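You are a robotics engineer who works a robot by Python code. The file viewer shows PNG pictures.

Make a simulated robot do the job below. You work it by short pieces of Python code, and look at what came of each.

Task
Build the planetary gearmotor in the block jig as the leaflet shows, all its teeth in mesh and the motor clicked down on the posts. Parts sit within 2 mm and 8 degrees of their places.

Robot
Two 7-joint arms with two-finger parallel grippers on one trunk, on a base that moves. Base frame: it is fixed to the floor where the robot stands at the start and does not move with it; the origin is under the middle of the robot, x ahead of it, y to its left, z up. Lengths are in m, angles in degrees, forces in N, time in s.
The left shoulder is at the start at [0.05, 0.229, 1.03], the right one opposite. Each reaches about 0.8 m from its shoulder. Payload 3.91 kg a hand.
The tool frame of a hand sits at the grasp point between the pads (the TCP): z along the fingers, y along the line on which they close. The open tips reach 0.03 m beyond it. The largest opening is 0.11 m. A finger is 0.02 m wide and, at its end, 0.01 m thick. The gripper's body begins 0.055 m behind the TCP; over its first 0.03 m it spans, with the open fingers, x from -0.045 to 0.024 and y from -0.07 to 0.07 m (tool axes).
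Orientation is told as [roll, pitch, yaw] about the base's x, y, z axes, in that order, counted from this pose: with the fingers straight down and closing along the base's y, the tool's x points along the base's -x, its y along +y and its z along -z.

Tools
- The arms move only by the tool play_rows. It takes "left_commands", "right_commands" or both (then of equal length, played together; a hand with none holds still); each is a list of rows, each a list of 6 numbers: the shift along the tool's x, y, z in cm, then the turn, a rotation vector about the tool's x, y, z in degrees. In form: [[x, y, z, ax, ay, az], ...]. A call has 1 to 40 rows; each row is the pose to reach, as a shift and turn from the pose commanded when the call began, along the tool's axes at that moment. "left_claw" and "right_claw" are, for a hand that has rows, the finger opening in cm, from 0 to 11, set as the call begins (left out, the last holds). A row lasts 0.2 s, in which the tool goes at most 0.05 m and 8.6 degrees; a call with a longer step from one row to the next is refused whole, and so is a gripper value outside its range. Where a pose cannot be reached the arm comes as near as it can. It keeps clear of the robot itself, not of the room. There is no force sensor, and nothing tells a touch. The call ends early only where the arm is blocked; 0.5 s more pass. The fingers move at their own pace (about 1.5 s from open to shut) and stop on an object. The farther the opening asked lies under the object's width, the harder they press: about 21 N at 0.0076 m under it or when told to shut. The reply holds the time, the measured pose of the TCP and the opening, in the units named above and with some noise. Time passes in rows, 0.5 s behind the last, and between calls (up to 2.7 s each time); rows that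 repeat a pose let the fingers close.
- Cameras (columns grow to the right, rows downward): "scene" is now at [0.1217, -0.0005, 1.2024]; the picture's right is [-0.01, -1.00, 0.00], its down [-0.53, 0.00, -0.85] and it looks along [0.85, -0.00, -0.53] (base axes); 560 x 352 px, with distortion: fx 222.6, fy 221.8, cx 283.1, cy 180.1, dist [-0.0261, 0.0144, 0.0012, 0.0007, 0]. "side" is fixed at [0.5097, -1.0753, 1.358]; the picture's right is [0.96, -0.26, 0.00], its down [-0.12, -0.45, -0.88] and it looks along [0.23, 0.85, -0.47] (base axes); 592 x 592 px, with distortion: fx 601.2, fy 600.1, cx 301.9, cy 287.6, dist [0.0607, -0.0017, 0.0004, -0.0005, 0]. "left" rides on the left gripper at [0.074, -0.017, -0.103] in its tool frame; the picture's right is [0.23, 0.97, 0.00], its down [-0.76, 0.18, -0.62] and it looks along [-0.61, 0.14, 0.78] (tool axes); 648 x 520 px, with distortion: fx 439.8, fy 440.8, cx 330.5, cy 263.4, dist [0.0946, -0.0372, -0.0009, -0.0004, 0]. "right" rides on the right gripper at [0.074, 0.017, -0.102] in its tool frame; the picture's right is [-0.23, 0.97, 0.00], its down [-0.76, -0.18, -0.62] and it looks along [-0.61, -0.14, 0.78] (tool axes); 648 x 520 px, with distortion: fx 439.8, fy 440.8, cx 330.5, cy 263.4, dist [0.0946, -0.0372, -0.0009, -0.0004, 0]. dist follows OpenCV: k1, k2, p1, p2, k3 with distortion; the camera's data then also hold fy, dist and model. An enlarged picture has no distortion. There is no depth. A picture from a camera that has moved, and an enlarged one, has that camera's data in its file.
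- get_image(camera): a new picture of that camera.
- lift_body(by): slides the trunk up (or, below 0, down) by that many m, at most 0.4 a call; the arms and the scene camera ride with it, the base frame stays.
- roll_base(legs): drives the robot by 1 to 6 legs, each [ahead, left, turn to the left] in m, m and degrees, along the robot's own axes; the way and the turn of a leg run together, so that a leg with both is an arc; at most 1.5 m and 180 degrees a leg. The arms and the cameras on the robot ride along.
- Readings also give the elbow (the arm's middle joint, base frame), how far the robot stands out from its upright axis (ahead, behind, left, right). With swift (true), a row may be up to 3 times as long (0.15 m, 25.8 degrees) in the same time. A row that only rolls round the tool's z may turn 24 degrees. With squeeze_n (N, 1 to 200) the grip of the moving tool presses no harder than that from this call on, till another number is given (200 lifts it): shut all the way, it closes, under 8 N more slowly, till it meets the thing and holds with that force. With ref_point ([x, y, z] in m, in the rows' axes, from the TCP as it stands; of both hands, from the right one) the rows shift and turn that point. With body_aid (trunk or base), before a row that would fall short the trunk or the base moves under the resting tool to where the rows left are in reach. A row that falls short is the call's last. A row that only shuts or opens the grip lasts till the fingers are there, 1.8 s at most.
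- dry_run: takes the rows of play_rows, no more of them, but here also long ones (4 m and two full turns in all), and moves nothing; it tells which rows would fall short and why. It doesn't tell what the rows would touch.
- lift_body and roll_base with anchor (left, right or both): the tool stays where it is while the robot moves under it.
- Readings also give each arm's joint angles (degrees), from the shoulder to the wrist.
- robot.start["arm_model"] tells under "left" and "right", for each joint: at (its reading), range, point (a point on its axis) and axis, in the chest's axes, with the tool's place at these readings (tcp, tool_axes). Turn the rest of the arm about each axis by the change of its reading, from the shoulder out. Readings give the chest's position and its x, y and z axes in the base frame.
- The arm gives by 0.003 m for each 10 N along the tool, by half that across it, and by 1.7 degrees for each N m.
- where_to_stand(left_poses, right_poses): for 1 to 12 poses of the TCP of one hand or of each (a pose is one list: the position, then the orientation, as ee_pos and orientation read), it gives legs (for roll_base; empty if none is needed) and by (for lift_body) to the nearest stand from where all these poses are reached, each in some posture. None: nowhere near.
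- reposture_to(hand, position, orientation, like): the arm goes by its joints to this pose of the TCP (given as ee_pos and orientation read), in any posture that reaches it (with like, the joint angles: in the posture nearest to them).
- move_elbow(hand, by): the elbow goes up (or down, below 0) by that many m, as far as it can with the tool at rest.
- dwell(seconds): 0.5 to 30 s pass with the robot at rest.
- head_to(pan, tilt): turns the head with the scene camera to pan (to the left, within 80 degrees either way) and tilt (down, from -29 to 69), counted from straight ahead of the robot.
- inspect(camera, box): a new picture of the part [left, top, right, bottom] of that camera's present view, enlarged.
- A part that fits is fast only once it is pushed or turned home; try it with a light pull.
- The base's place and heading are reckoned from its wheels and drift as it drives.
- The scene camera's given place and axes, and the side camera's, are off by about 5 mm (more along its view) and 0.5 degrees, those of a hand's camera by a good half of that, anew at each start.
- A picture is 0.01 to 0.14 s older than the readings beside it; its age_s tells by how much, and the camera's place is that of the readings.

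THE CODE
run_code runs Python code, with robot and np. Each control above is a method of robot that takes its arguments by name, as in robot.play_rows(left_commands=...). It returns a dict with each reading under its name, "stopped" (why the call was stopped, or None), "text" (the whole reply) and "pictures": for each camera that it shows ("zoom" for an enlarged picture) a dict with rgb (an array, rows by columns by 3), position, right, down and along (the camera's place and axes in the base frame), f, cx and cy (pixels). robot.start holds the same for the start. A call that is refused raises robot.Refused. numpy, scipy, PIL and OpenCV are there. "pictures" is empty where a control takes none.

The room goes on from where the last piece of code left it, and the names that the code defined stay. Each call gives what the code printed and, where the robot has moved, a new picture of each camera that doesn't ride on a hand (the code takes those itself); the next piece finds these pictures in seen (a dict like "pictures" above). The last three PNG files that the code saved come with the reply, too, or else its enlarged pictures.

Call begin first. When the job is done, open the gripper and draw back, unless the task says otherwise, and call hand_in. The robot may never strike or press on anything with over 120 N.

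Request:
begin()

```text
The code runs in /workdir/runs/start0.
time: 0.0
left_ee_pos: [0.3988, 0.122, 1.0903]
left_orientation: [0.0, 0.0, 0.1]
left_gripper_width: 0.11
left_joint angles: [114.3, 31.2, -74.6, 94.8, -64.8, 114.6, -107.8]
left_elbow: [0.3008, 0.3713, 1.1481]
right_ee_pos: [0.4947, -0.2106, 1.0805]
right_orientation: [0.1, 0.0, -0.1]
right_gripper_width: 0.1102
right_joint angles: [113.5, 34.9, -81.8, 75.8, -75.3, 115.2, -134.3]
right_elbow: [0.2922, -0.3905, 1.1374]
trunk travel left (down, up): [-0.25, 0.253]
robot x, y, heading: [-0.0017, -0.0017, 0.2]
stands out: [0.543, 0.295, 0.44, 0.457]
chest position: [0.0005, -0.0002, 1.0288]
chest axes: [[1.0, 0.0, 0.0], [0.0, 1.0, 0.0], [0.0, 0.0, 1.0]]
head pan, tilt: [-0.3, 32.3]
at 0 s; pictures: scene, side
```

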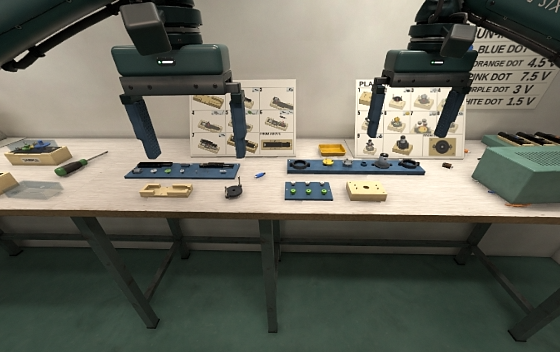

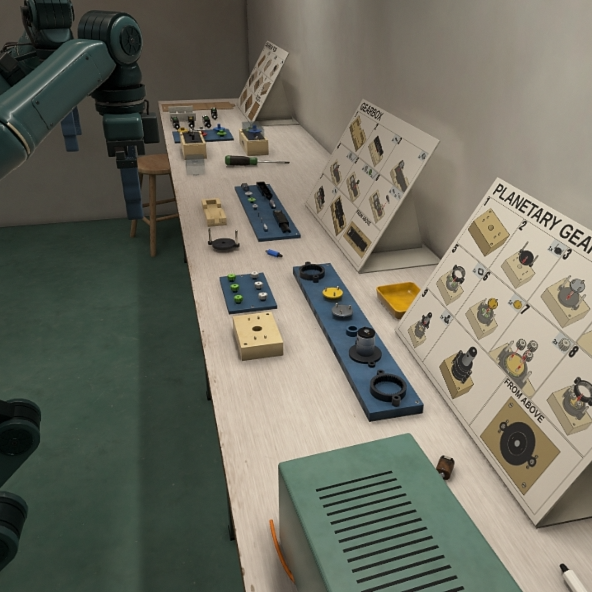

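```python
print(robot.start.keys())
print(robot.start["arm_model"])
from PIL import Image
def save(p,name):
    Image.fromarray(p['rgb']).save(name)
r=robot.inspect(camera="side",box=[392,170,592,530]); save(r['pictures']['zoom'],'a.png'); print(r['text'])
r=robot.inspect(camera="side",box=[210,240,440,430]); save(r['pictures']['zoom'],'b.png')
r=robot.inspect(camera="scene",box=[275,130,435,215]); save(r['pictures']['zoom'],'c.png')
```

```text
dict_keys(['stopped', 'text', 'time', 'left_ee_pos', 'left_orientation', 'left_gripper_width', 'left_joint angles', 'left_elbow', 'right_ee_pos', 'right_orientation', 'right_gripper_width', 'right_joint angles', 'right_elbow', 'trunk travel left (down, up)', 'robot x, y, heading', 'stands out', 'chest position', 'chest axes', 'head pan, tilt', 'pictures', 'arm_model'])
{'left': {'at': [114.29, 31.18, -74.58, 94.84, -64.75, 114.58, -107.76], 'range': [[-66.0, 170.0], [-23.0, 147.0], [-147.0, 147.0], [2.0, 144.0], [-164.0, 164.0], [-115.0, 115.0], [-172.0, 172.0]], 'point': [[0.05, 0.1646, 0.0], [0.05, 0.229, 0.0], [0.1225, 0.2771, 0.0327], [0.2986, 0.373, 0.1181], [0.3415, 0.2988, 0.1658], [0.3983, 0.1223, 0.2508], [0.3984, 0.1223, 0.1958]], 'axis': [[0.0, -1.0, 0.0], [-0.4114, 0.0, 0.9114], [-0.7798, -0.5177, -0.352], [0.5221, -0.2275, -0.822], [-0.2784, 0.8655, -0.4164], [0.9518, 0.3066, 0.0008], [-0.0009, 0.0003, 1.0]], 'slides': [False, False, False, False, False, False, False], 'tcp': [0.3985, 0.1222, 0.0608], 'tool_axes': [[-1.0, -0.0017, -0.0009], [-0.0017, 1.0, -0.0003], [0.0009, -0.0003, -1.0]]}, 'right': {'at': [113.47, 34.91, -81.79, 75.84, -75.31, 115.16, -134.29], 'range': [[-66.0, 170.0], [-23.0, 147.0], [-147.0, 147.0], [2.0, 144.0], [-164.0, 164.0], [-115.0, 115.0], [-172.0, 172.0]], 'point': [[0.05, -0.1646, 0.0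], [0.05, -0.229, 0.0], [0.12, -0.2822, 0.0304], [0.2924, -0.3902, 0.1084], [0.3655, -0.3431, 0.1538], [0.4945, -0.2111, 0.2407], [0.4946, -0.2111, 0.1857]], 'axis': [[0.0, -1.0, 0.0], [0.3983, 0.0, -0.9172], [0.7522, -0.5722, 0.3267], [-0.4692, -0.1171, 0.8753], [0.6326, 0.6471, 0.4256], [-0.715, 0.6991, -0.0001], [0.0004, 0.0003, -1.0]], 'slides': [False, False, False, False, False, False, False], 'tcp': [0.4946, -0.2111, 0.0507], 'tool_axes': [[-1.0, 0.0012, -0.0004], [0.0012, 1.0, 0.0003], [0.0004, 0.0003, -1.0]]}}
1.66 times; it has an f, cx and cy of its own
at 0 s; pictures: a.png, b.png, c.png
```

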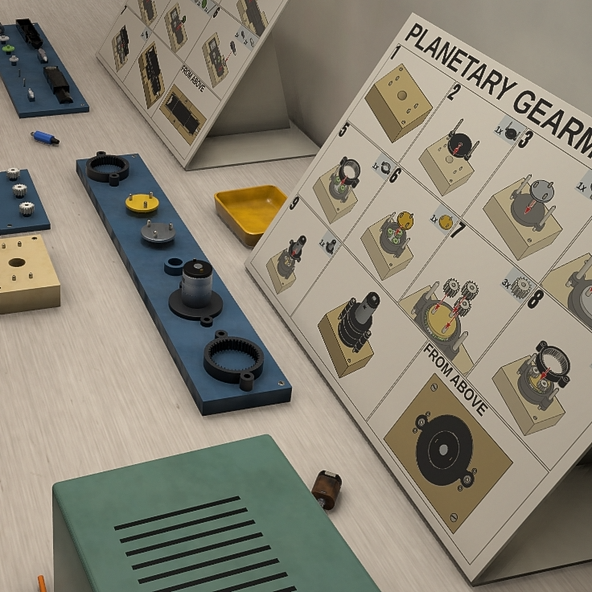

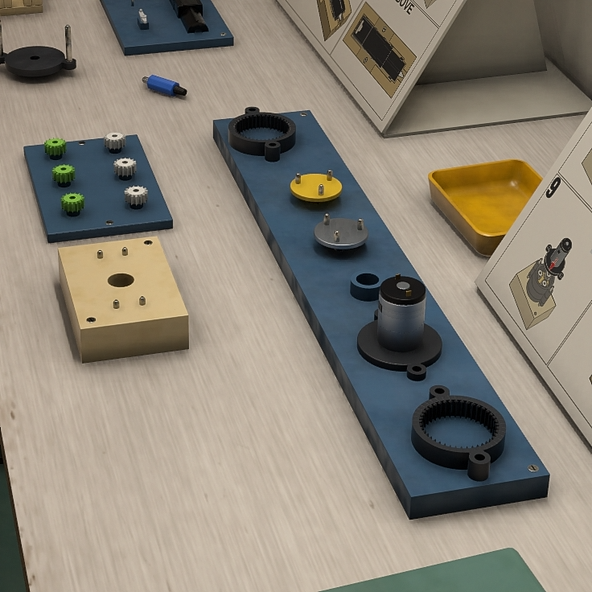

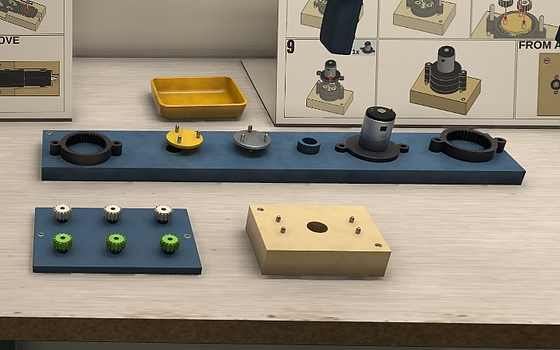

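```python
import cv2, json
from scipy.spatial.transform import Rotation as Rot
np.set_printoptions(precision=4,suppress=True,linewidth=150)
p=robot.start['pictures']['scene']; print({k:v for k,v in p.items() if k!='rgb'})
def camR(p): return np.array([p['right'],p['down'],p['along']]).T
def camK(p): return np.array([[p['f'],0,p['cx']],[0,p.get('fy',p['f']),p['cy']],[0,0,1.]])
def camD(p): return np.array(p.get('dist',[0,0,0,0,0]) if p.get('dist',None) is not None else [0]*5,float)
def ray(p,uv):
    n=cv2.undistortPoints(np.array([[uv]],float),camK(p),camD(p))[0,0]
    d=camR(p)@np.array([n[0],n[1],1.]); return np.array(p['position'],float),d/np.linalg.norm(d)
def onz(p,uv,z):
    o,d=ray(p,uv); return o+d*(z-o[2])/d[2]
def proj(p,X):
    X=np.atleast_2d(np.array(X,float)); Xc=(X-np.array(p['position']))@camR(p)
    return cv2.projectPoints(Xc,np.zeros(3),np.zeros(3),camK(p),camD(p))[0][:,0]
def tri(obs):
    A=np.zeros((3,3));b=np.zeros(3);rs=[]
    for p,uv in obs:
        o,d=ray(p,uv);M=np.eye(3)-np.outer(d,d);A+=M;b+=M@o;rs.append((M,o))
    X=np.linalg.solve(A,b); return X,[float(np.linalg.norm(M@(X-o))) for M,o in rs]
zs=robot.inspect(camera="side",box=[210,240,440,430])['pictures']['zoom']
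zc=robot.inspect(camera="scene",box=[275,130,435,215])['pictures']['zoom']
print({k:v for k,v in zc.items() if k!='rgb'})
for n,a,b in [('jig',(120,280),(317,227)),('ringR',(459,421),(468,139)),('ringL',(263,126),(86,141)),('yel',(316,186),(183,139)),('grey',(341,232),(252,140)),('motor',(403,286),(380,111)),('g1',(55,144),(62,239)),('w3',(136,192),(163,210))]:
    print(n,tri([(zs,a),(zc,b)]))
r=robot.inspect(camera="scene",box=[350,70,470,165]); save(r['pictures']['zoom'],'a.png')
```

```text
{'position': array([ 0.1217, -0.0005,  1.2024]), 'right': array([-0.0053, -1.    ,  0.    ]), 'down': array([-0.5342,  0.0028, -0.8453]), 'along': array([ 0.8453, -0.0045, -0.5342]), 'f': 222.6, 'cx': 283.1, 'cy': 180.1, 'fy': 221.8, 'dist': array([-0.0261,  0.0144,  0.0012,  0.0007,  0.    ]), 'model': 'radial', 'age_s': 0.047}
{'position': array([ 0.1217, -0.0005,  1.2024]), 'right': array([-0.0053, -1.    ,  0.    ]), 'down': array([-0.5342,  0.0028, -0.8453]), 'along': array([ 0.8453, -0.0045, -0.5342]), 'f': 772.5, 'cx': 28.1, 'cy': 202.2, 'age_s': 0.047}
jig (array([ 0.6588, -0.2473,  0.8359]), [0.0013377549327169829, 0.001337754932717121])
ringR (array([ 0.8075, -0.446 ,  0.8409]), [0.0014938986395753974, 0.001493898639575054])
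ringL (array([ 0.8067, -0.0628,  0.839 ]), [0.0024702091353624948, 0.0024702091353624093])
yel (array([ 0.8167, -0.1618,  0.8367]), [0.0015244801353609145, 0.0015244801353612488])
grey (array([ 0.8121, -0.2304,  0.8382]), [0.0012281544431257871, 0.0012281544431257767])
motor (array([ 0.8093, -0.3511,  0.8705]), [0.0020940870411131963, 0.0020940870411134916])
g1 (array([ 0.6522, -0.0323,  0.8285]), [0.001749451582201458, 0.0017494515822016469])
w3 (array([ 0.6953, -0.1237,  0.8294]), [0.0017391747263127166, 0.0017391747263126207])
at 0 s; pictures: a.png
```

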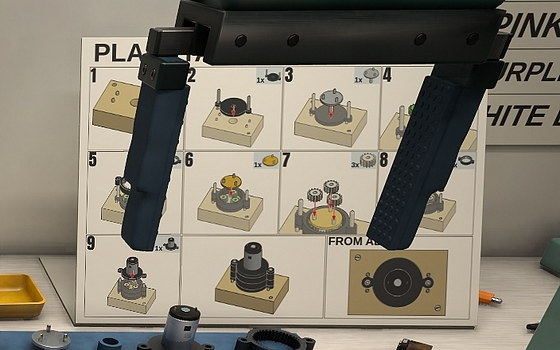

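```python
R0=np.diag([-1.,1.,-1.])
def o2R(o): return Rot.from_euler('xyz',o,degrees=True).as_matrix()@R0
def R2o(R): return Rot.from_matrix(R@R0.T).as_euler('xyz',degrees=True)
S={'r':robot.start}
def upd(r):
    if 'right_ee_pos' in r: S['r']=r
    return r
def pose(h):
    r=S['r']; return np.array(r[h+'_ee_pos'],float),o2R(r[h+'_orientation'])
CMD={h:pose(h) for h in ('left','right')}
def mkrows(h,wps,step=0.03,astep=6.0):
    p0,Rc=CMD[h]; rows=[]; pp,Rp=p0,Rc
    for (p,R) in wps:
        p=np.array(p,float)
        rv=Rot.from_matrix(Rp.T@R).as_rotvec()
        n=max(1,int(np.ceil(np.linalg.norm(p-pp)/step-1e-6)),int(np.ceil(np.degrees(np.linalg.norm(rv))/astep-1e-6)))
        for i in range(1,n+1):
            pi=pp+(p-pp)*i/n; Ri=Rp@Rot.from_rotvec(rv*i/n).as_matrix()
            rows.append((pi,Ri))
        pp,Rp=p,R
    return rows
def rel(h,poses):
    p0,Rc=CMD[h]
    return [list(map(float,np.r_[Rc.T@(p-p0)*100,Rot.from_matrix(Rc.T@R).as_rotvec(degrees=True)])) for p,R in poses]
def play(h,poses,claw=None,quiet=False,**kw):
    r=None
    for i in range(0,len(poses),40):
        ch=poses[i:i+40]
        a={h+'_commands':rel(h,ch)}
        if claw is not None and i==0: a[h+'_claw']=claw
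        r=upd(robot.play_rows(**a,**kw))
        if r['stopped']:
            print('STOPPED',r['stopped']); print(r['text']); CMD[h]=pose(h); return r
        CMD[h]=(np.array(ch[-1][0],float),ch[-1][1])
    if not quiet: st(h)
    return r
def st(h):
    r=S['r']; print(h,'t=%.1f'%r['time'],np.array(r[h+'_ee_pos']),r[h+'_orientation'],'w',r[h+'_gripper_width'],'err mm',np.round((pose(h)[0]-CMD[h][0])*1000,1))
def go(h,p=None,o=None,claw=None,step=0.03,astep=6.0,hold=0,**kw):
    p=CMD[h][0] if p is None else np.array(p,float)
    R=CMD[h][1] if o is None else (o if np.ndim(o)==2 else o2R(o))
    poses=mkrows(h,[(p,R)],step,astep); poses+= [poses[-1]]*hold
    return play(h,poses,claw,**kw)
def snap(c,name=None):
    r=robot.get_image(camera=c); p=r['pictures'][c]
    if name: save(p,name)
    return p
def zoom(c,box,name=None):
    p=robot.inspect(camera=c,box=[int(round(b)) for b in box])['pictures']['zoom']
    if name: save(p,name)
    return p
r=go('right',[0.42,-0.42,1.10],[0,0,0]); print(r['text'])
zoom('scene',[352,75,468,162],'a.png')
snap('right','b.png');
```

```text
right t=2.1 [ 0.4207 -0.4209  1.0988] [0.2, 0.0, 0.0] w 0.1102 err mm [ 0.7 -0.9 -1.2]
time: 2.1
left_ee_pos: [0.399, 0.1221, 1.0903]
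left_orientation: [0.0, 0.1, 0.1]
left_gripper_width: 0.11
left_joint angles: [114.4, 31.1, -74.5, 94.7, -64.7, 114.7, -107.8]
left_elbow: [0.3008, 0.3713, 1.1481]
right_ee_pos: [0.4207, -0.4209, 1.0988]
right_orientation: [0.2, 0.0, 0.0]
right_gripper_width: 0.1102
right_joint angles: [140.7, 61.1, -112.8, 80.9, -69.8, 115.6, -160.4]
right_elbow: [0.1611, -0.491, 1.1519]
right joints allow a turn about the tool's z of: [340.0, -10.0]
trunk travel left (down, up): [-0.25, 0.253]
robot x, y, heading: [-0.0017, -0.0017, 0.2]
stands out: [0.465, 0.295, 0.44, 0.555]
chest position: [-0.0003, 0.0002, 1.0294]
chest axes: [[1.0, 0.0, -0.0002], [0.0, 1.0, 0.0], [0.0002, 0.0, 1.0]]
head pan, tilt: [-0.3, 32.3]
at 2 s; pictures: scene, side, a.png, b.png
```

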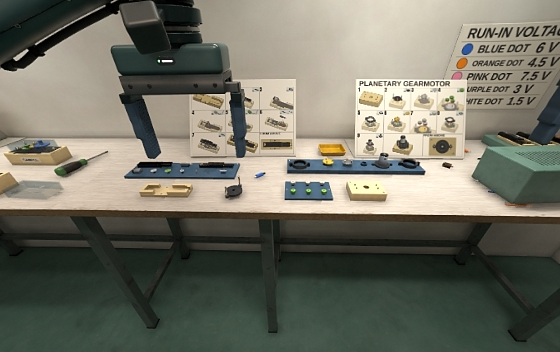

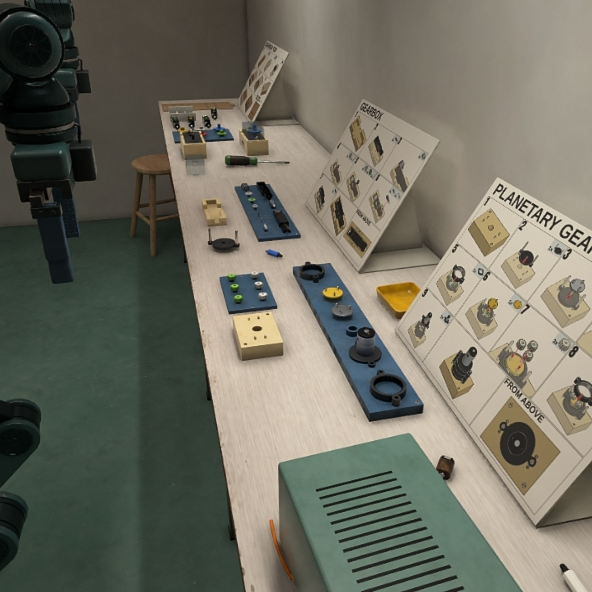

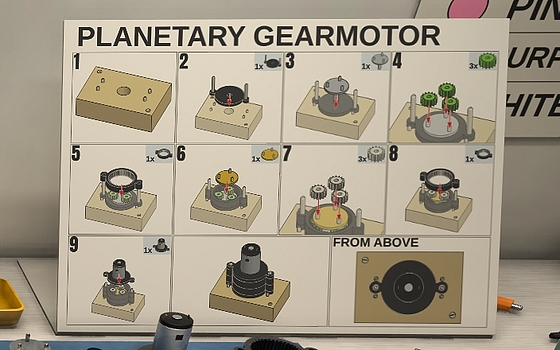

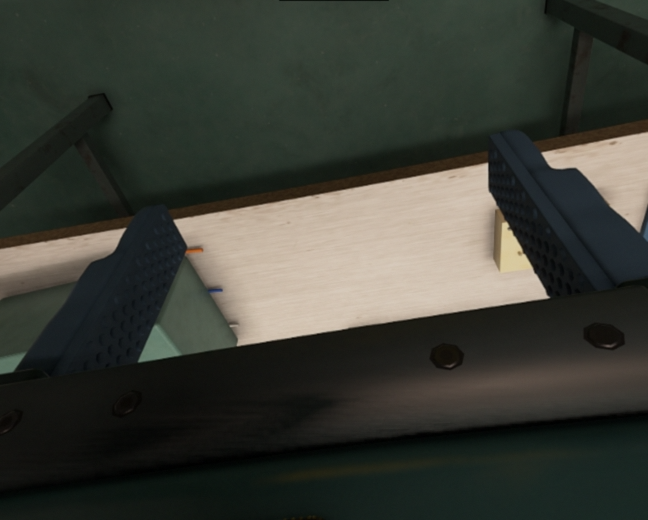

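```python
ps=robot.start['pictures']
print('base',tri([(ps['scene'],(233,191)),(ps['side'],(224,243))]))
for nm,uv in [('edge',(280,214)),('edge',(100,209)),('edge',(450,217))]:
    print(nm,onz(ps['scene'],uv,0.81))
P=[[0.66,0.15,0.83,0,0,0],[0.66,-0.247,0.85,0,0,0],[0.807,-0.446,0.85,0,0,0],[0.807,-0.063,0.85,0,0,0],[0.66,-0.247,0.98,0,0,0],[0.807,-0.446,0.85,0,0,90],[0.66,-0.247,0.85,0,0,90],[0.66,0.15,0.83,0,0,90],[0.807,-0.063,0.85,0,0,90]]
r=robot.where_to_stand(right_poses=P); print(r['text'])
r=robot.where_to_stand(right_poses=P[:5]); print(r['text'])
```

```text
base (array([0.664 , 0.1455, 0.8206]), [0.0009548078032475205, 0.0009548078032474344])
edge [0.5734 0.0053 0.81  ]
edge [0.5961 0.5039 0.81  ]
edge [ 0.5585 -0.4421  0.81  ]
legs: [[0.3, 0.0, 0.0], [0.0, 0.0, 15.0]]
by: 0.0
legs: [[0.3, 0.0, 0.0]]
by: 0.0
at 2 s; pictures: scene, side
```

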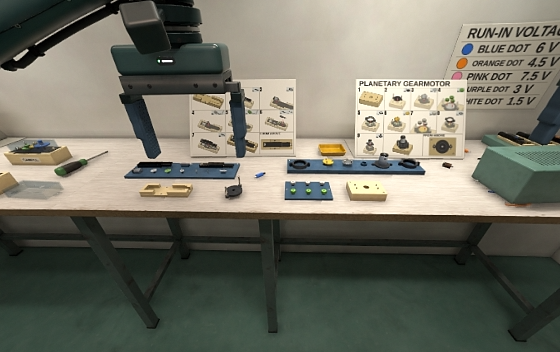

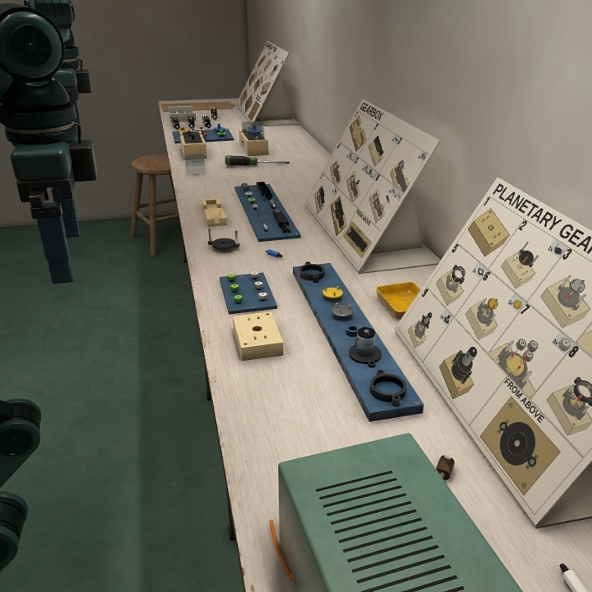

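```python
for uv in [(272,332),(152,326),(522,341)]: print(onz(ps['scene'],uv,0.0))
r=upd(robot.head_to(pan=0,tilt=66)); p=snap('scene','a.png')
```

```text
[0.6354 0.0512 0.    ]
[0.6636 0.6507 0.    ]
[ 0.5972 -1.1283  0.    ]
at 3 s; pictures: scene, side, a.png
```

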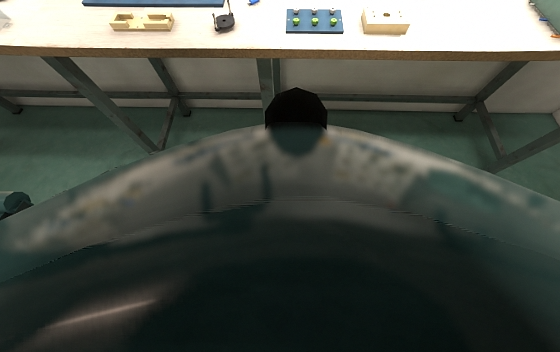

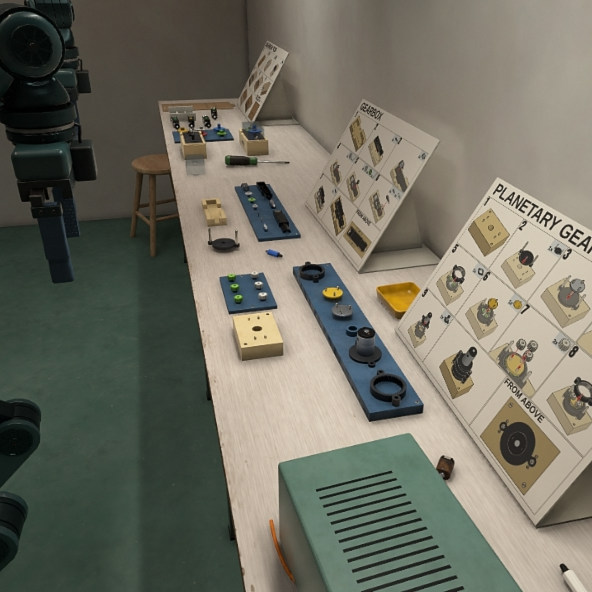

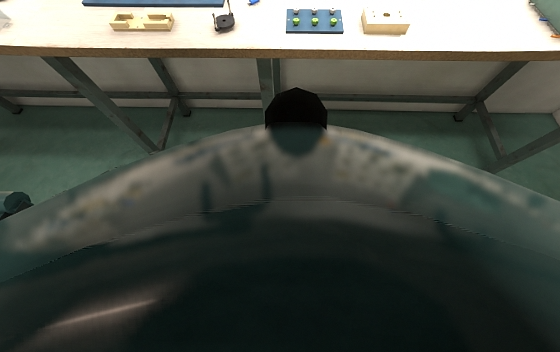

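```python
upd(robot.head_to(pan=-15,tilt=35))
go('right',[0.36,-0.33,1.06],[0,0,-20])
go('left',[0.33,0.30,1.06],[0,0,20])
r=upd(robot.roll_base(legs=[[0.24,-0.06,0]])); print(r['text'])
CMD={h:pose(h) for h in ('left','right')}
```

```text
right t=6.2 [ 0.3601 -0.3296  1.0594] [-0.2, -0.1, -20.1] w 0.1102 err mm [ 0.1  0.4 -0.6]
left t=8.1 [0.3289 0.2999 1.0593] [-0.2, -0.3, 19.9] w 0.11 err mm [-1.1 -0.1 -0.7]
time: 10.1
left_ee_pos: [0.576, 0.2428, 1.0597]
left_orientation: [0.0, 0.1, 20.5]
left_gripper_width: 0.11
left_joint angles: [131.6, 67.3, -94.0, 114.9, -59.3, 113.6, -106.5]
left_elbow: [0.3992, 0.4492, 1.1227]
right_ee_pos: [0.6117, -0.3874, 1.0609]
right_orientation: [-0.2, -0.1, -19.5]
right_gripper_width: 0.1102
right_joint angles: [144.1, 65.8, -113.2, 107.4, -61.6, 109.2, -117.9]
right_elbow: [0.3943, -0.5603, 1.1441]
trunk travel left (down, up): [-0.251, 0.252]
robot x, y, heading: [0.2473, -0.0608, 0.3]
stands out: [0.409, 0.295, 0.571, 0.572]
chest position: [0.2495, -0.0594, 1.0312]
chest axes: [[1.0, 0.0074, -0.0002], [-0.0074, 1.0, 0.0], [0.0002, 0.0, 1.0]]
head pan, tilt: [-15.1, 35.0]
at 10 s; pictures: scene, side
```

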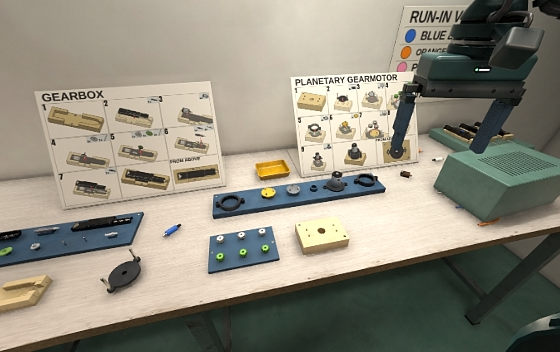

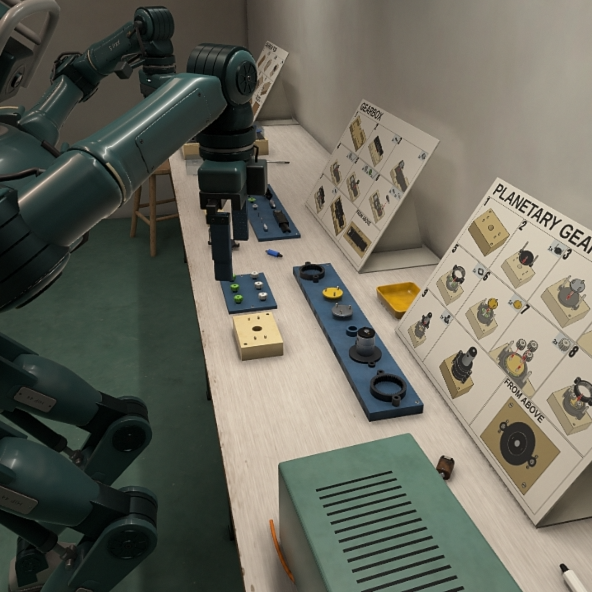

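```python
go('right',[0.55,-0.45,1.04],[0,0,-20])
upd(robot.head_to(pan=-32,tilt=25))
p=snap('scene')
print(proj(p,[[0.93,-0.3,1.0],[0.9,-0.62,0.82]]))
```

```text
right t=11.3 [ 0.5542 -0.4464  1.0408] [0.2, -0.4, -20.0] w 0.1102 err mm [4.2 3.6 0.8]
[[234.5345 161.7842]
 [324.0651 193.9487]]
at 13 s; pictures: scene, side
```

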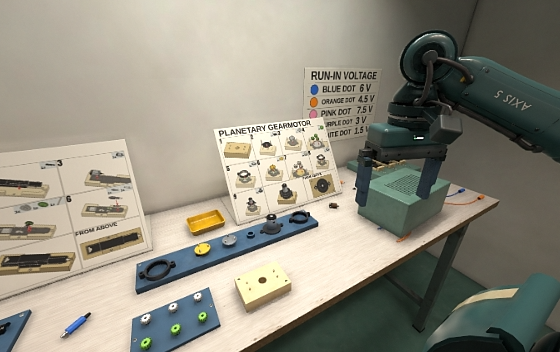

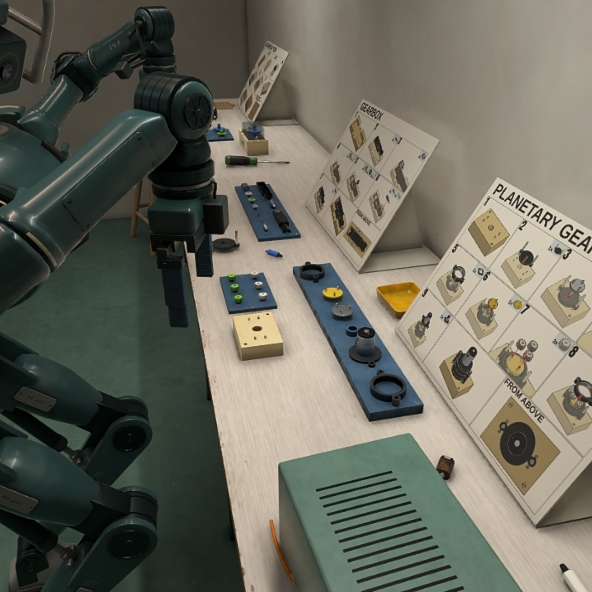

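```python
zoom('scene',[215,130,285,174],'a.png')
zoom('scene',[268,124,338,168],'b.png')
zoom('scene',[225,150,345,225],'c.png');
print(S['r']['text'])
```

```text
time: 12.5
left_ee_pos: [0.5764, 0.2427, 1.0597]
left_orientation: [0.0, 0.1, 20.5]
left_gripper_width: 0.11
left_joint angles: [131.5, 67.4, -94.0, 115.0, -59.4, 113.5, -106.5]
left_elbow: [0.3994, 0.4486, 1.1213]
right_ee_pos: [0.5545, -0.446, 1.0412]
right_orientation: [0.0, -0.3, -20.1]
right_gripper_width: 0.1102
right_joint angles: [168.1, 80.6, -133.4, 115.9, -64.7, 115.5, -122.9]
right_elbow: [0.3295, -0.5905, 1.0911]
trunk travel left (down, up): [-0.251, 0.252]
robot x, y, heading: [0.2495, -0.0628, 0.3]
stands out: [0.377, 0.295, 0.571, 0.598]
chest position: [0.2492, -0.0602, 1.0321]
chest axes: [[1.0, 0.0074, 0.0], [-0.0074, 1.0, 0.0], [0.0, 0.0, 1.0]]
head pan, tilt: [-32.0, 25.0]
at 13 s; pictures: a.png, b.png, c.png
```

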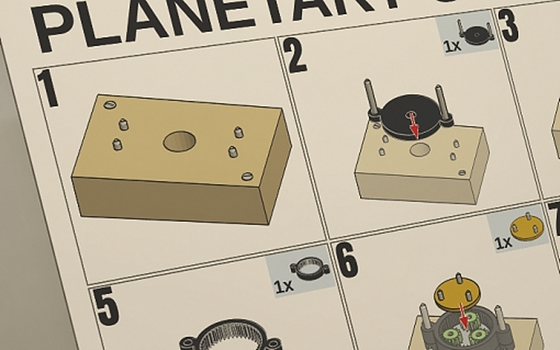

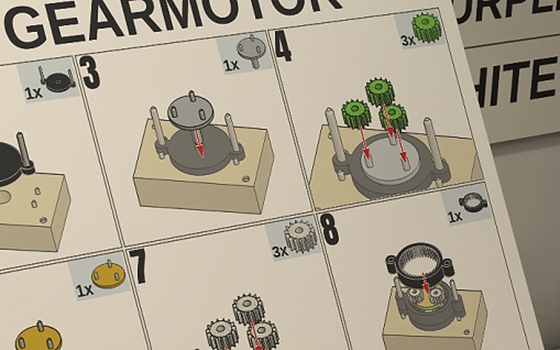

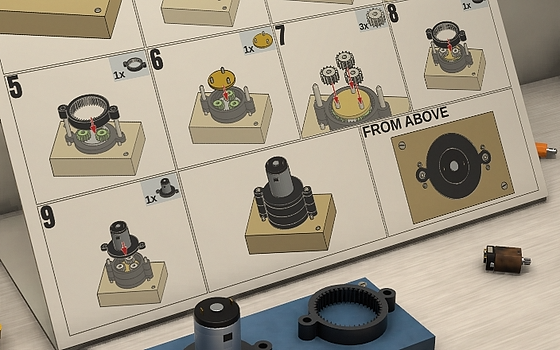

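```python
r=upd(robot.lift_body(by=0.10)); r=upd(robot.dwell(seconds=1.0)); print(r['text'])
def resync(h,n=4):
    P=[];Q=[]
    for i in range(n):
        upd(robot.dwell(seconds=0.5)); p,R=pose(h);P.append(p);Q.append(R)
    CMD[h]=(np.mean(P,0),Rot.from_matrix(Q).mean().as_matrix()); print(np.array(P))
resync('right');resync('left')
upd(robot.head_to(pan=-22,tilt=42))
r=go('right',[0.68,-0.247,0.93],[0,0,0]); print(r['text'])
p=snap('right','a.png'); print({k:v for k,v in p.items() if k!='rgb'})
```

```text
time: 15.2
left_ee_pos: [0.5761, 0.2431, 1.1602]
left_orientation: [0.0, 0.1, 20.5]
left_gripper_width: 0.11
left_joint angles: [131.9, 67.3, -94.1, 114.7, -59.2, 113.7, -106.6]
left_elbow: [0.3987, 0.4502, 1.2204]
right_ee_pos: [0.554, -0.4454, 1.1394]
right_orientation: [0.0, -0.3, -20.1]
right_gripper_width: 0.1102
right_joint angles: [170.2, 80.0, -135.7, 115.7, -64.2, 115.1, -123.2]
right_elbow: [0.3284, -0.5887, 1.1904]
trunk travel left (down, up): [-0.351, 0.152]
robot x, y, heading: [0.2495, -0.0628, 0.3]
stands out: [0.377, 0.295, 0.571, 0.598]
chest position: [0.2493, -0.0597, 1.1292]
chest axes: [[1.0, 0.0074, 0.0], [-0.0074, 1.0, 0.0], [0.0, 0.0, 1.0]]
head pan, tilt: [-32.0, 25.0]
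[[ 0.5538 -0.4453  1.1396]
 [ 0.5538 -0.4453  1.1396]
 [ 0.5538 -0.4453  1.1396]
 [ 0.5538 -0.4453  1.1396]]
[[0.5761 0.2431 1.1602]
 [0.5761 0.2431 1.1602]
 [0.5761 0.2431 1.1602]
 [0.5761 0.2431 1.1603]]
right t=23.3 [ 0.6807 -0.2457  0.9306] [0.3, 0.4, -0.1] w 0.1102 err mm [0.7 1.3 0.6]
time: 23.3
left_ee_pos: [0.576, 0.2429, 1.1603]
left_orientation: [0.0, 0.1, 20.5]
left_gripper_width: 0.11
left_joint angles: [131.7, 67.4, -94.3, 115.1, -59.4, 113.4, -106.6]
left_elbow: [0.4002, 0.4478, 1.2202]
right_ee_pos: [0.6807, -0.2457, 0.9306]
right_orientation: [0.3, 0.4, -0.1]
right_gripper_width: 0.1102
right_joint angles: [115.7, 41.7, -124.8, 109.7, -76.4, 68.2, -120.1]
right_elbow: [0.5258, -0.4795, 1.2279]
right joints allow a turn about the tool's z of: [300.0, -50.0]
trunk travel left (down, up): [-0.351, 0.152]
robot x, y, heading: [0.2495, -0.0628, 0.3]
stands out: [0.479, 0.295, 0.571, 0.495]
chest position: [0.2485, -0.0602, 1.1319]
chest axes: [[1.0, 0.0074, 0.0001], [-0.0074, 1.0, 0.0002], [-0.0001, -0.0002, 1.0]]
head pan, tilt: [-22.0, 41.9]
{'position': array([ 0.6078, -0.2288,  1.0325]), 'right': array([0.2292, 0.9733, 0.0058]), 'down': array([ 0.7637, -0.1835,  0.6189]), 'along': array([ 0.6035, -0.1374, -0.7854]), 'f': 439.8, 'cx': 330.5, 'cy': 263.4, 'fy': 440.8, 'dist': array([ 0.0946, -0.0372, -0.0009, -0.0004,  0.    ]), 'model': 'radial', 'age_s': 0.032}
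at 23 s; pictures: scene, side, a.png
```

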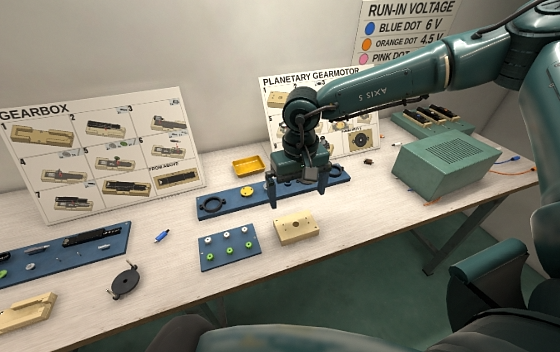

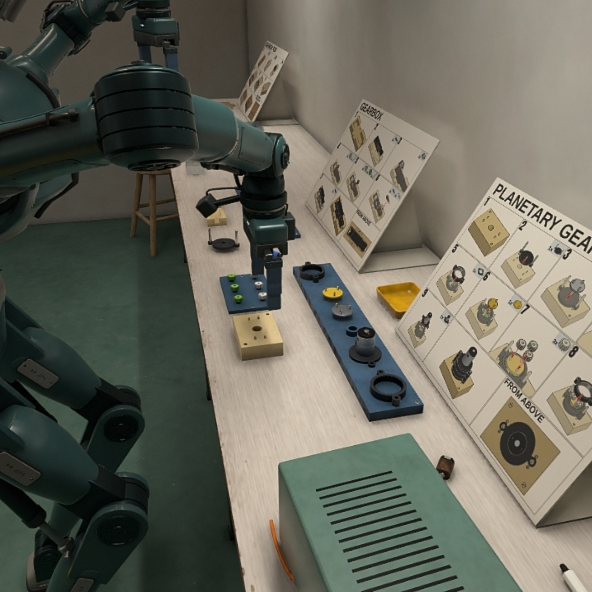

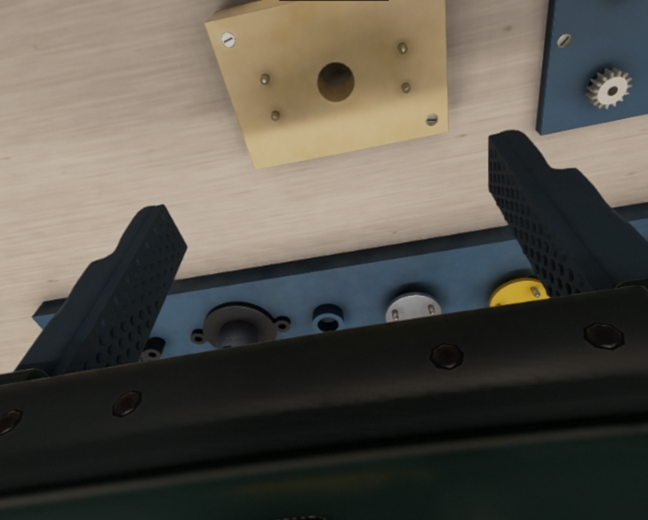

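```python
import pickle
# nominal mounts from a picture
def mount(h):
    r=upd(robot.dwell(seconds=0.5)); p=snap(h); t,R=pose(h)
    return R.T@(np.array(p['position'])-t), R.T@camR(p)
MNT={h:mount(h) for h in ('left','right')}; print(MNT)
DEL={'left':np.zeros(6),'right':np.zeros(6),'scene':np.zeros(6),'side':np.zeros(6)}
def cor(p,d=None):
    d=DEL[p['cam']] if d is None else d
    q=dict(p); R=camR(p['raw']); q['position']=np.array(p['raw']['position'])+R@d[:3]
    R2=R@Rot.from_rotvec(d[3:]).as_matrix(); q['right'],q['down'],q['along']=R2.T; return q
def wrap(p,c):
    p=dict(p); p['cam']=c; p['raw']={k:np.array(p[k]) for k in ('position','right','down','along')}
    p['hand']={h:pose(h) for h in ('left','right')}
    return cor(p)
def snap(c,name=None):
    p=wrap(robot.get_image(camera=c)['pictures'][c],c)
    if name: save(p,name)
    return p
def zoom(c,box,name=None):
    p=wrap(robot.inspect(camera=c,box=[int(round(b)) for b in box])['pictures']['zoom'],c)
    if name: save(p,name)
    return p
SZ={'left':(648,520),'right':(648,520),'scene':(560,352),'side':(592,592)}
def zoomat(c,X,mag=6,name=None,p=None):
    p=p or snap(c); u,v=proj(p,X)[0]; W,H=SZ[c]; w,hh=W/mag/2,H/mag/2
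    u=np.clip(u,w,W-w); v=np.clip(v,hh,H-hh)
    return zoom(c,[u-w,v-hh,u+w,v+hh],name)
def lookpose(h,X,o,dist,uv=(330,150)):
    R=o2R(o); t,Rm=MNT[h]; d=np.array([(uv[0]-330.5)/439.8,(uv[1]-263.4)/440.8,1]); d/=np.linalg.norm(d)
    return np.array(X)-R@(t+Rm@d*dist)
def ortho(p,c,half=0.03,n=600):
    # top-down view: image up = +x, image left = +y
    g=(np.arange(n)-(n-1)/2)*(2*half/n)
    V,U=np.meshgrid(g,g,indexing='ij')
    X=np.stack([c[0]-V,c[1]-U,np.full_like(U,c[2])],-1).reshape(-1,3)
    Xc=(X-np.array(p['position']))@camR(p); x=Xc[:,0]/Xc[:,2]; y=Xc[:,1]/Xc[:,2]
    k1,k2,p1,p2,k3=camD(p); r2=x*x+y*y; s=1+k1*r2+k2*r2**2+k3*r2**3
    xd=x*s+2*p1*x*y+p2*(r2+2*x*x); yd=y*s+p1*(r2+2*y*y)+2*p2*x*y
    K=camK(p); mu=(K[0,0]*xd+K[0,2]).reshape(n,n).astype('f4'); mv=(K[1,1]*yd+K[1,2]).reshape(n,n).astype('f4')
    return cv2.remap(p['rgb'],mu,mv,cv2.INTER_CUBIC)
def tile(ims,name,cols=3):
    h=max(i.shape[0] for i in ims); w=max(i.shape[1] for i in ims); rows=-(-len(ims)//cols)
    out=np.zeros((rows*h,min(cols,len(ims))*w,3),'u1')
    for k,i in enumerate(ims): out[k//cols*h:k//cols*h+i.shape[0],k%cols*w:k%cols*w+i.shape[1]]=i
    Image.fromarray(out).save(name)
J=np.array([0.659,-0.247,0.836])
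views=[([0,0,0],0.19,(330,150)),([0,0,25],0.24,(330,200)),([0,0,-45],0.19,(330,150)),([0,0,-90],0.19,(330,150)),([0,0,-90],0.27,(330,220)),([0,0,-135],0.19,(330,150)),([0,0,-180],0.19,(330,150))]
for o,d,uv in views:
    t=lookpose('right',J,o,d,uv); 
    print(o,t, robot.dry_run(right_commands=rel('right',[(t,o2R(o))]))['text'][:200])
```

```text
{'left': (array([ 0.075 , -0.0188, -0.1032]), array([[ 0.2261, -0.7606, -0.6086],
       [ 0.9741,  0.178 ,  0.1395],
       [ 0.0022, -0.6243,  0.7811]])), 'right': (array([ 0.0736,  0.0173, -0.1014]), array([[-0.2276, -0.7605, -0.6083],
       [ 0.9737, -0.1789, -0.1406],
       [-0.002 , -0.6243,  0.7812]]))}
[0, 0, 0] [ 0.6567 -0.2467  0.9079] every row is in reach
[0, 0, 25] [ 0.614  -0.2567  0.9415] every row is in reach
[0, 0, -45] [ 0.6576 -0.2451  0.9079] every row is in reach
[0, 0, -90] [ 0.6593 -0.2447  0.9079] every row is in reach
[0, 0, -90] [ 0.6751 -0.1773  0.961 ] every row is in reach
[0, 0, -135] [ 0.6609 -0.2456  0.9079] every row is in reach
[0, 0, -180] [ 0.6613 -0.2473  0.9079] every row is in reach
at 24 s; pictures: scene, side
```

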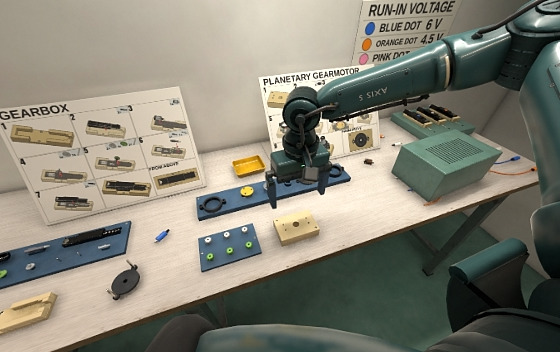

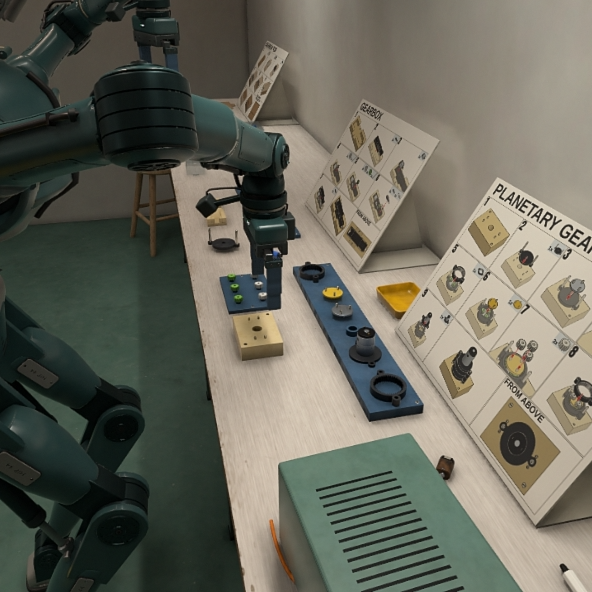

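```python
CAL=[]
def calview(h,o,d,uv,X=J):
    t=lookpose(h,X,o,d,uv); go(h,t,o,hold=3)
    p=snap(h); z=zoomat(h,X,mag=2,p=p)
    tt,R=pose(h); print('   mount',R.T@(p['raw']['position']-tt)*1000, Rot.from_matrix(MNT[h][1].T@R.T@camR(p['raw'])).as_rotvec(degrees=True))
    CAL.append(dict(h=h,p=p,z=z,cmd=CMD[h]))
for o,d,uv in views: calview('right',o,d,uv)
tile([ortho(c['z'],J,0.06,480) for c in CAL],'a.png',4)
tile([c['p']['rgb'] for c in CAL[:6]],'b.png',3)
```

```text
right t=25.4 [ 0.6564 -0.2476  0.9092] [0.3, 0.3, -0.1] w 0.1102 err mm [-0.3 -0.9  1.3]
   mount [  72.2747   21.6113 -102.4112] [ 0.004  -0.1021 -0.1087]
right t=27.1 [ 0.6125 -0.2556  0.9422] [0.3, -0.1, 25.2] w 0.1102 err mm [-1.5  1.1  0.7]
   mount [  74.2826   18.4457 -102.5346] [-0.0111 -0.0885 -0.0935]
right t=30.2 [ 0.6576 -0.2445  0.9081] [-0.3, 0.4, -45.0] w 0.1102 err mm [0.  0.6 0.2]
   mount [  74.8262   17.7034 -103.1742] [0.0324 0.0291 0.0249]
right t=32.5 [ 0.6601 -0.2444  0.9088] [-0.3, 0.3, -90.0] w 0.1102 err mm [0.8 0.3 0.9]
   mount [  74.8414   17.1594 -103.3008] [ 0.1327 -0.0681 -0.0288]
right t=33.8 [ 0.6759 -0.1771  0.9624] [-0.3, 0.3, -89.9] w 0.1102 err mm [0.8 0.2 1.4]
   mount [  75.1994   18.4986 -101.6059] [ 0.1574  0.0123 -0.0893]
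right t=36.1 [ 0.6596 -0.2459  0.9067] [-0.4, 0.1, -135.2] w 0.1102 err mm [-1.3 -0.3 -1.2]
   mount [  75.123    16.3413 -103.3856] [ 0.1486  0.0455 -0.145 ]
right t=38.4 [ 0.6604 -0.246   0.9084] [-0.1, -0.2, -180.0] w 0.1102 err mm [-0.9  1.3  0.5]
   mount [  75.3452   16.6224 -101.7928] [ 0.055   0.0136 -0.1946]
at 38 s; pictures: scene, side, a.png, b.png
```

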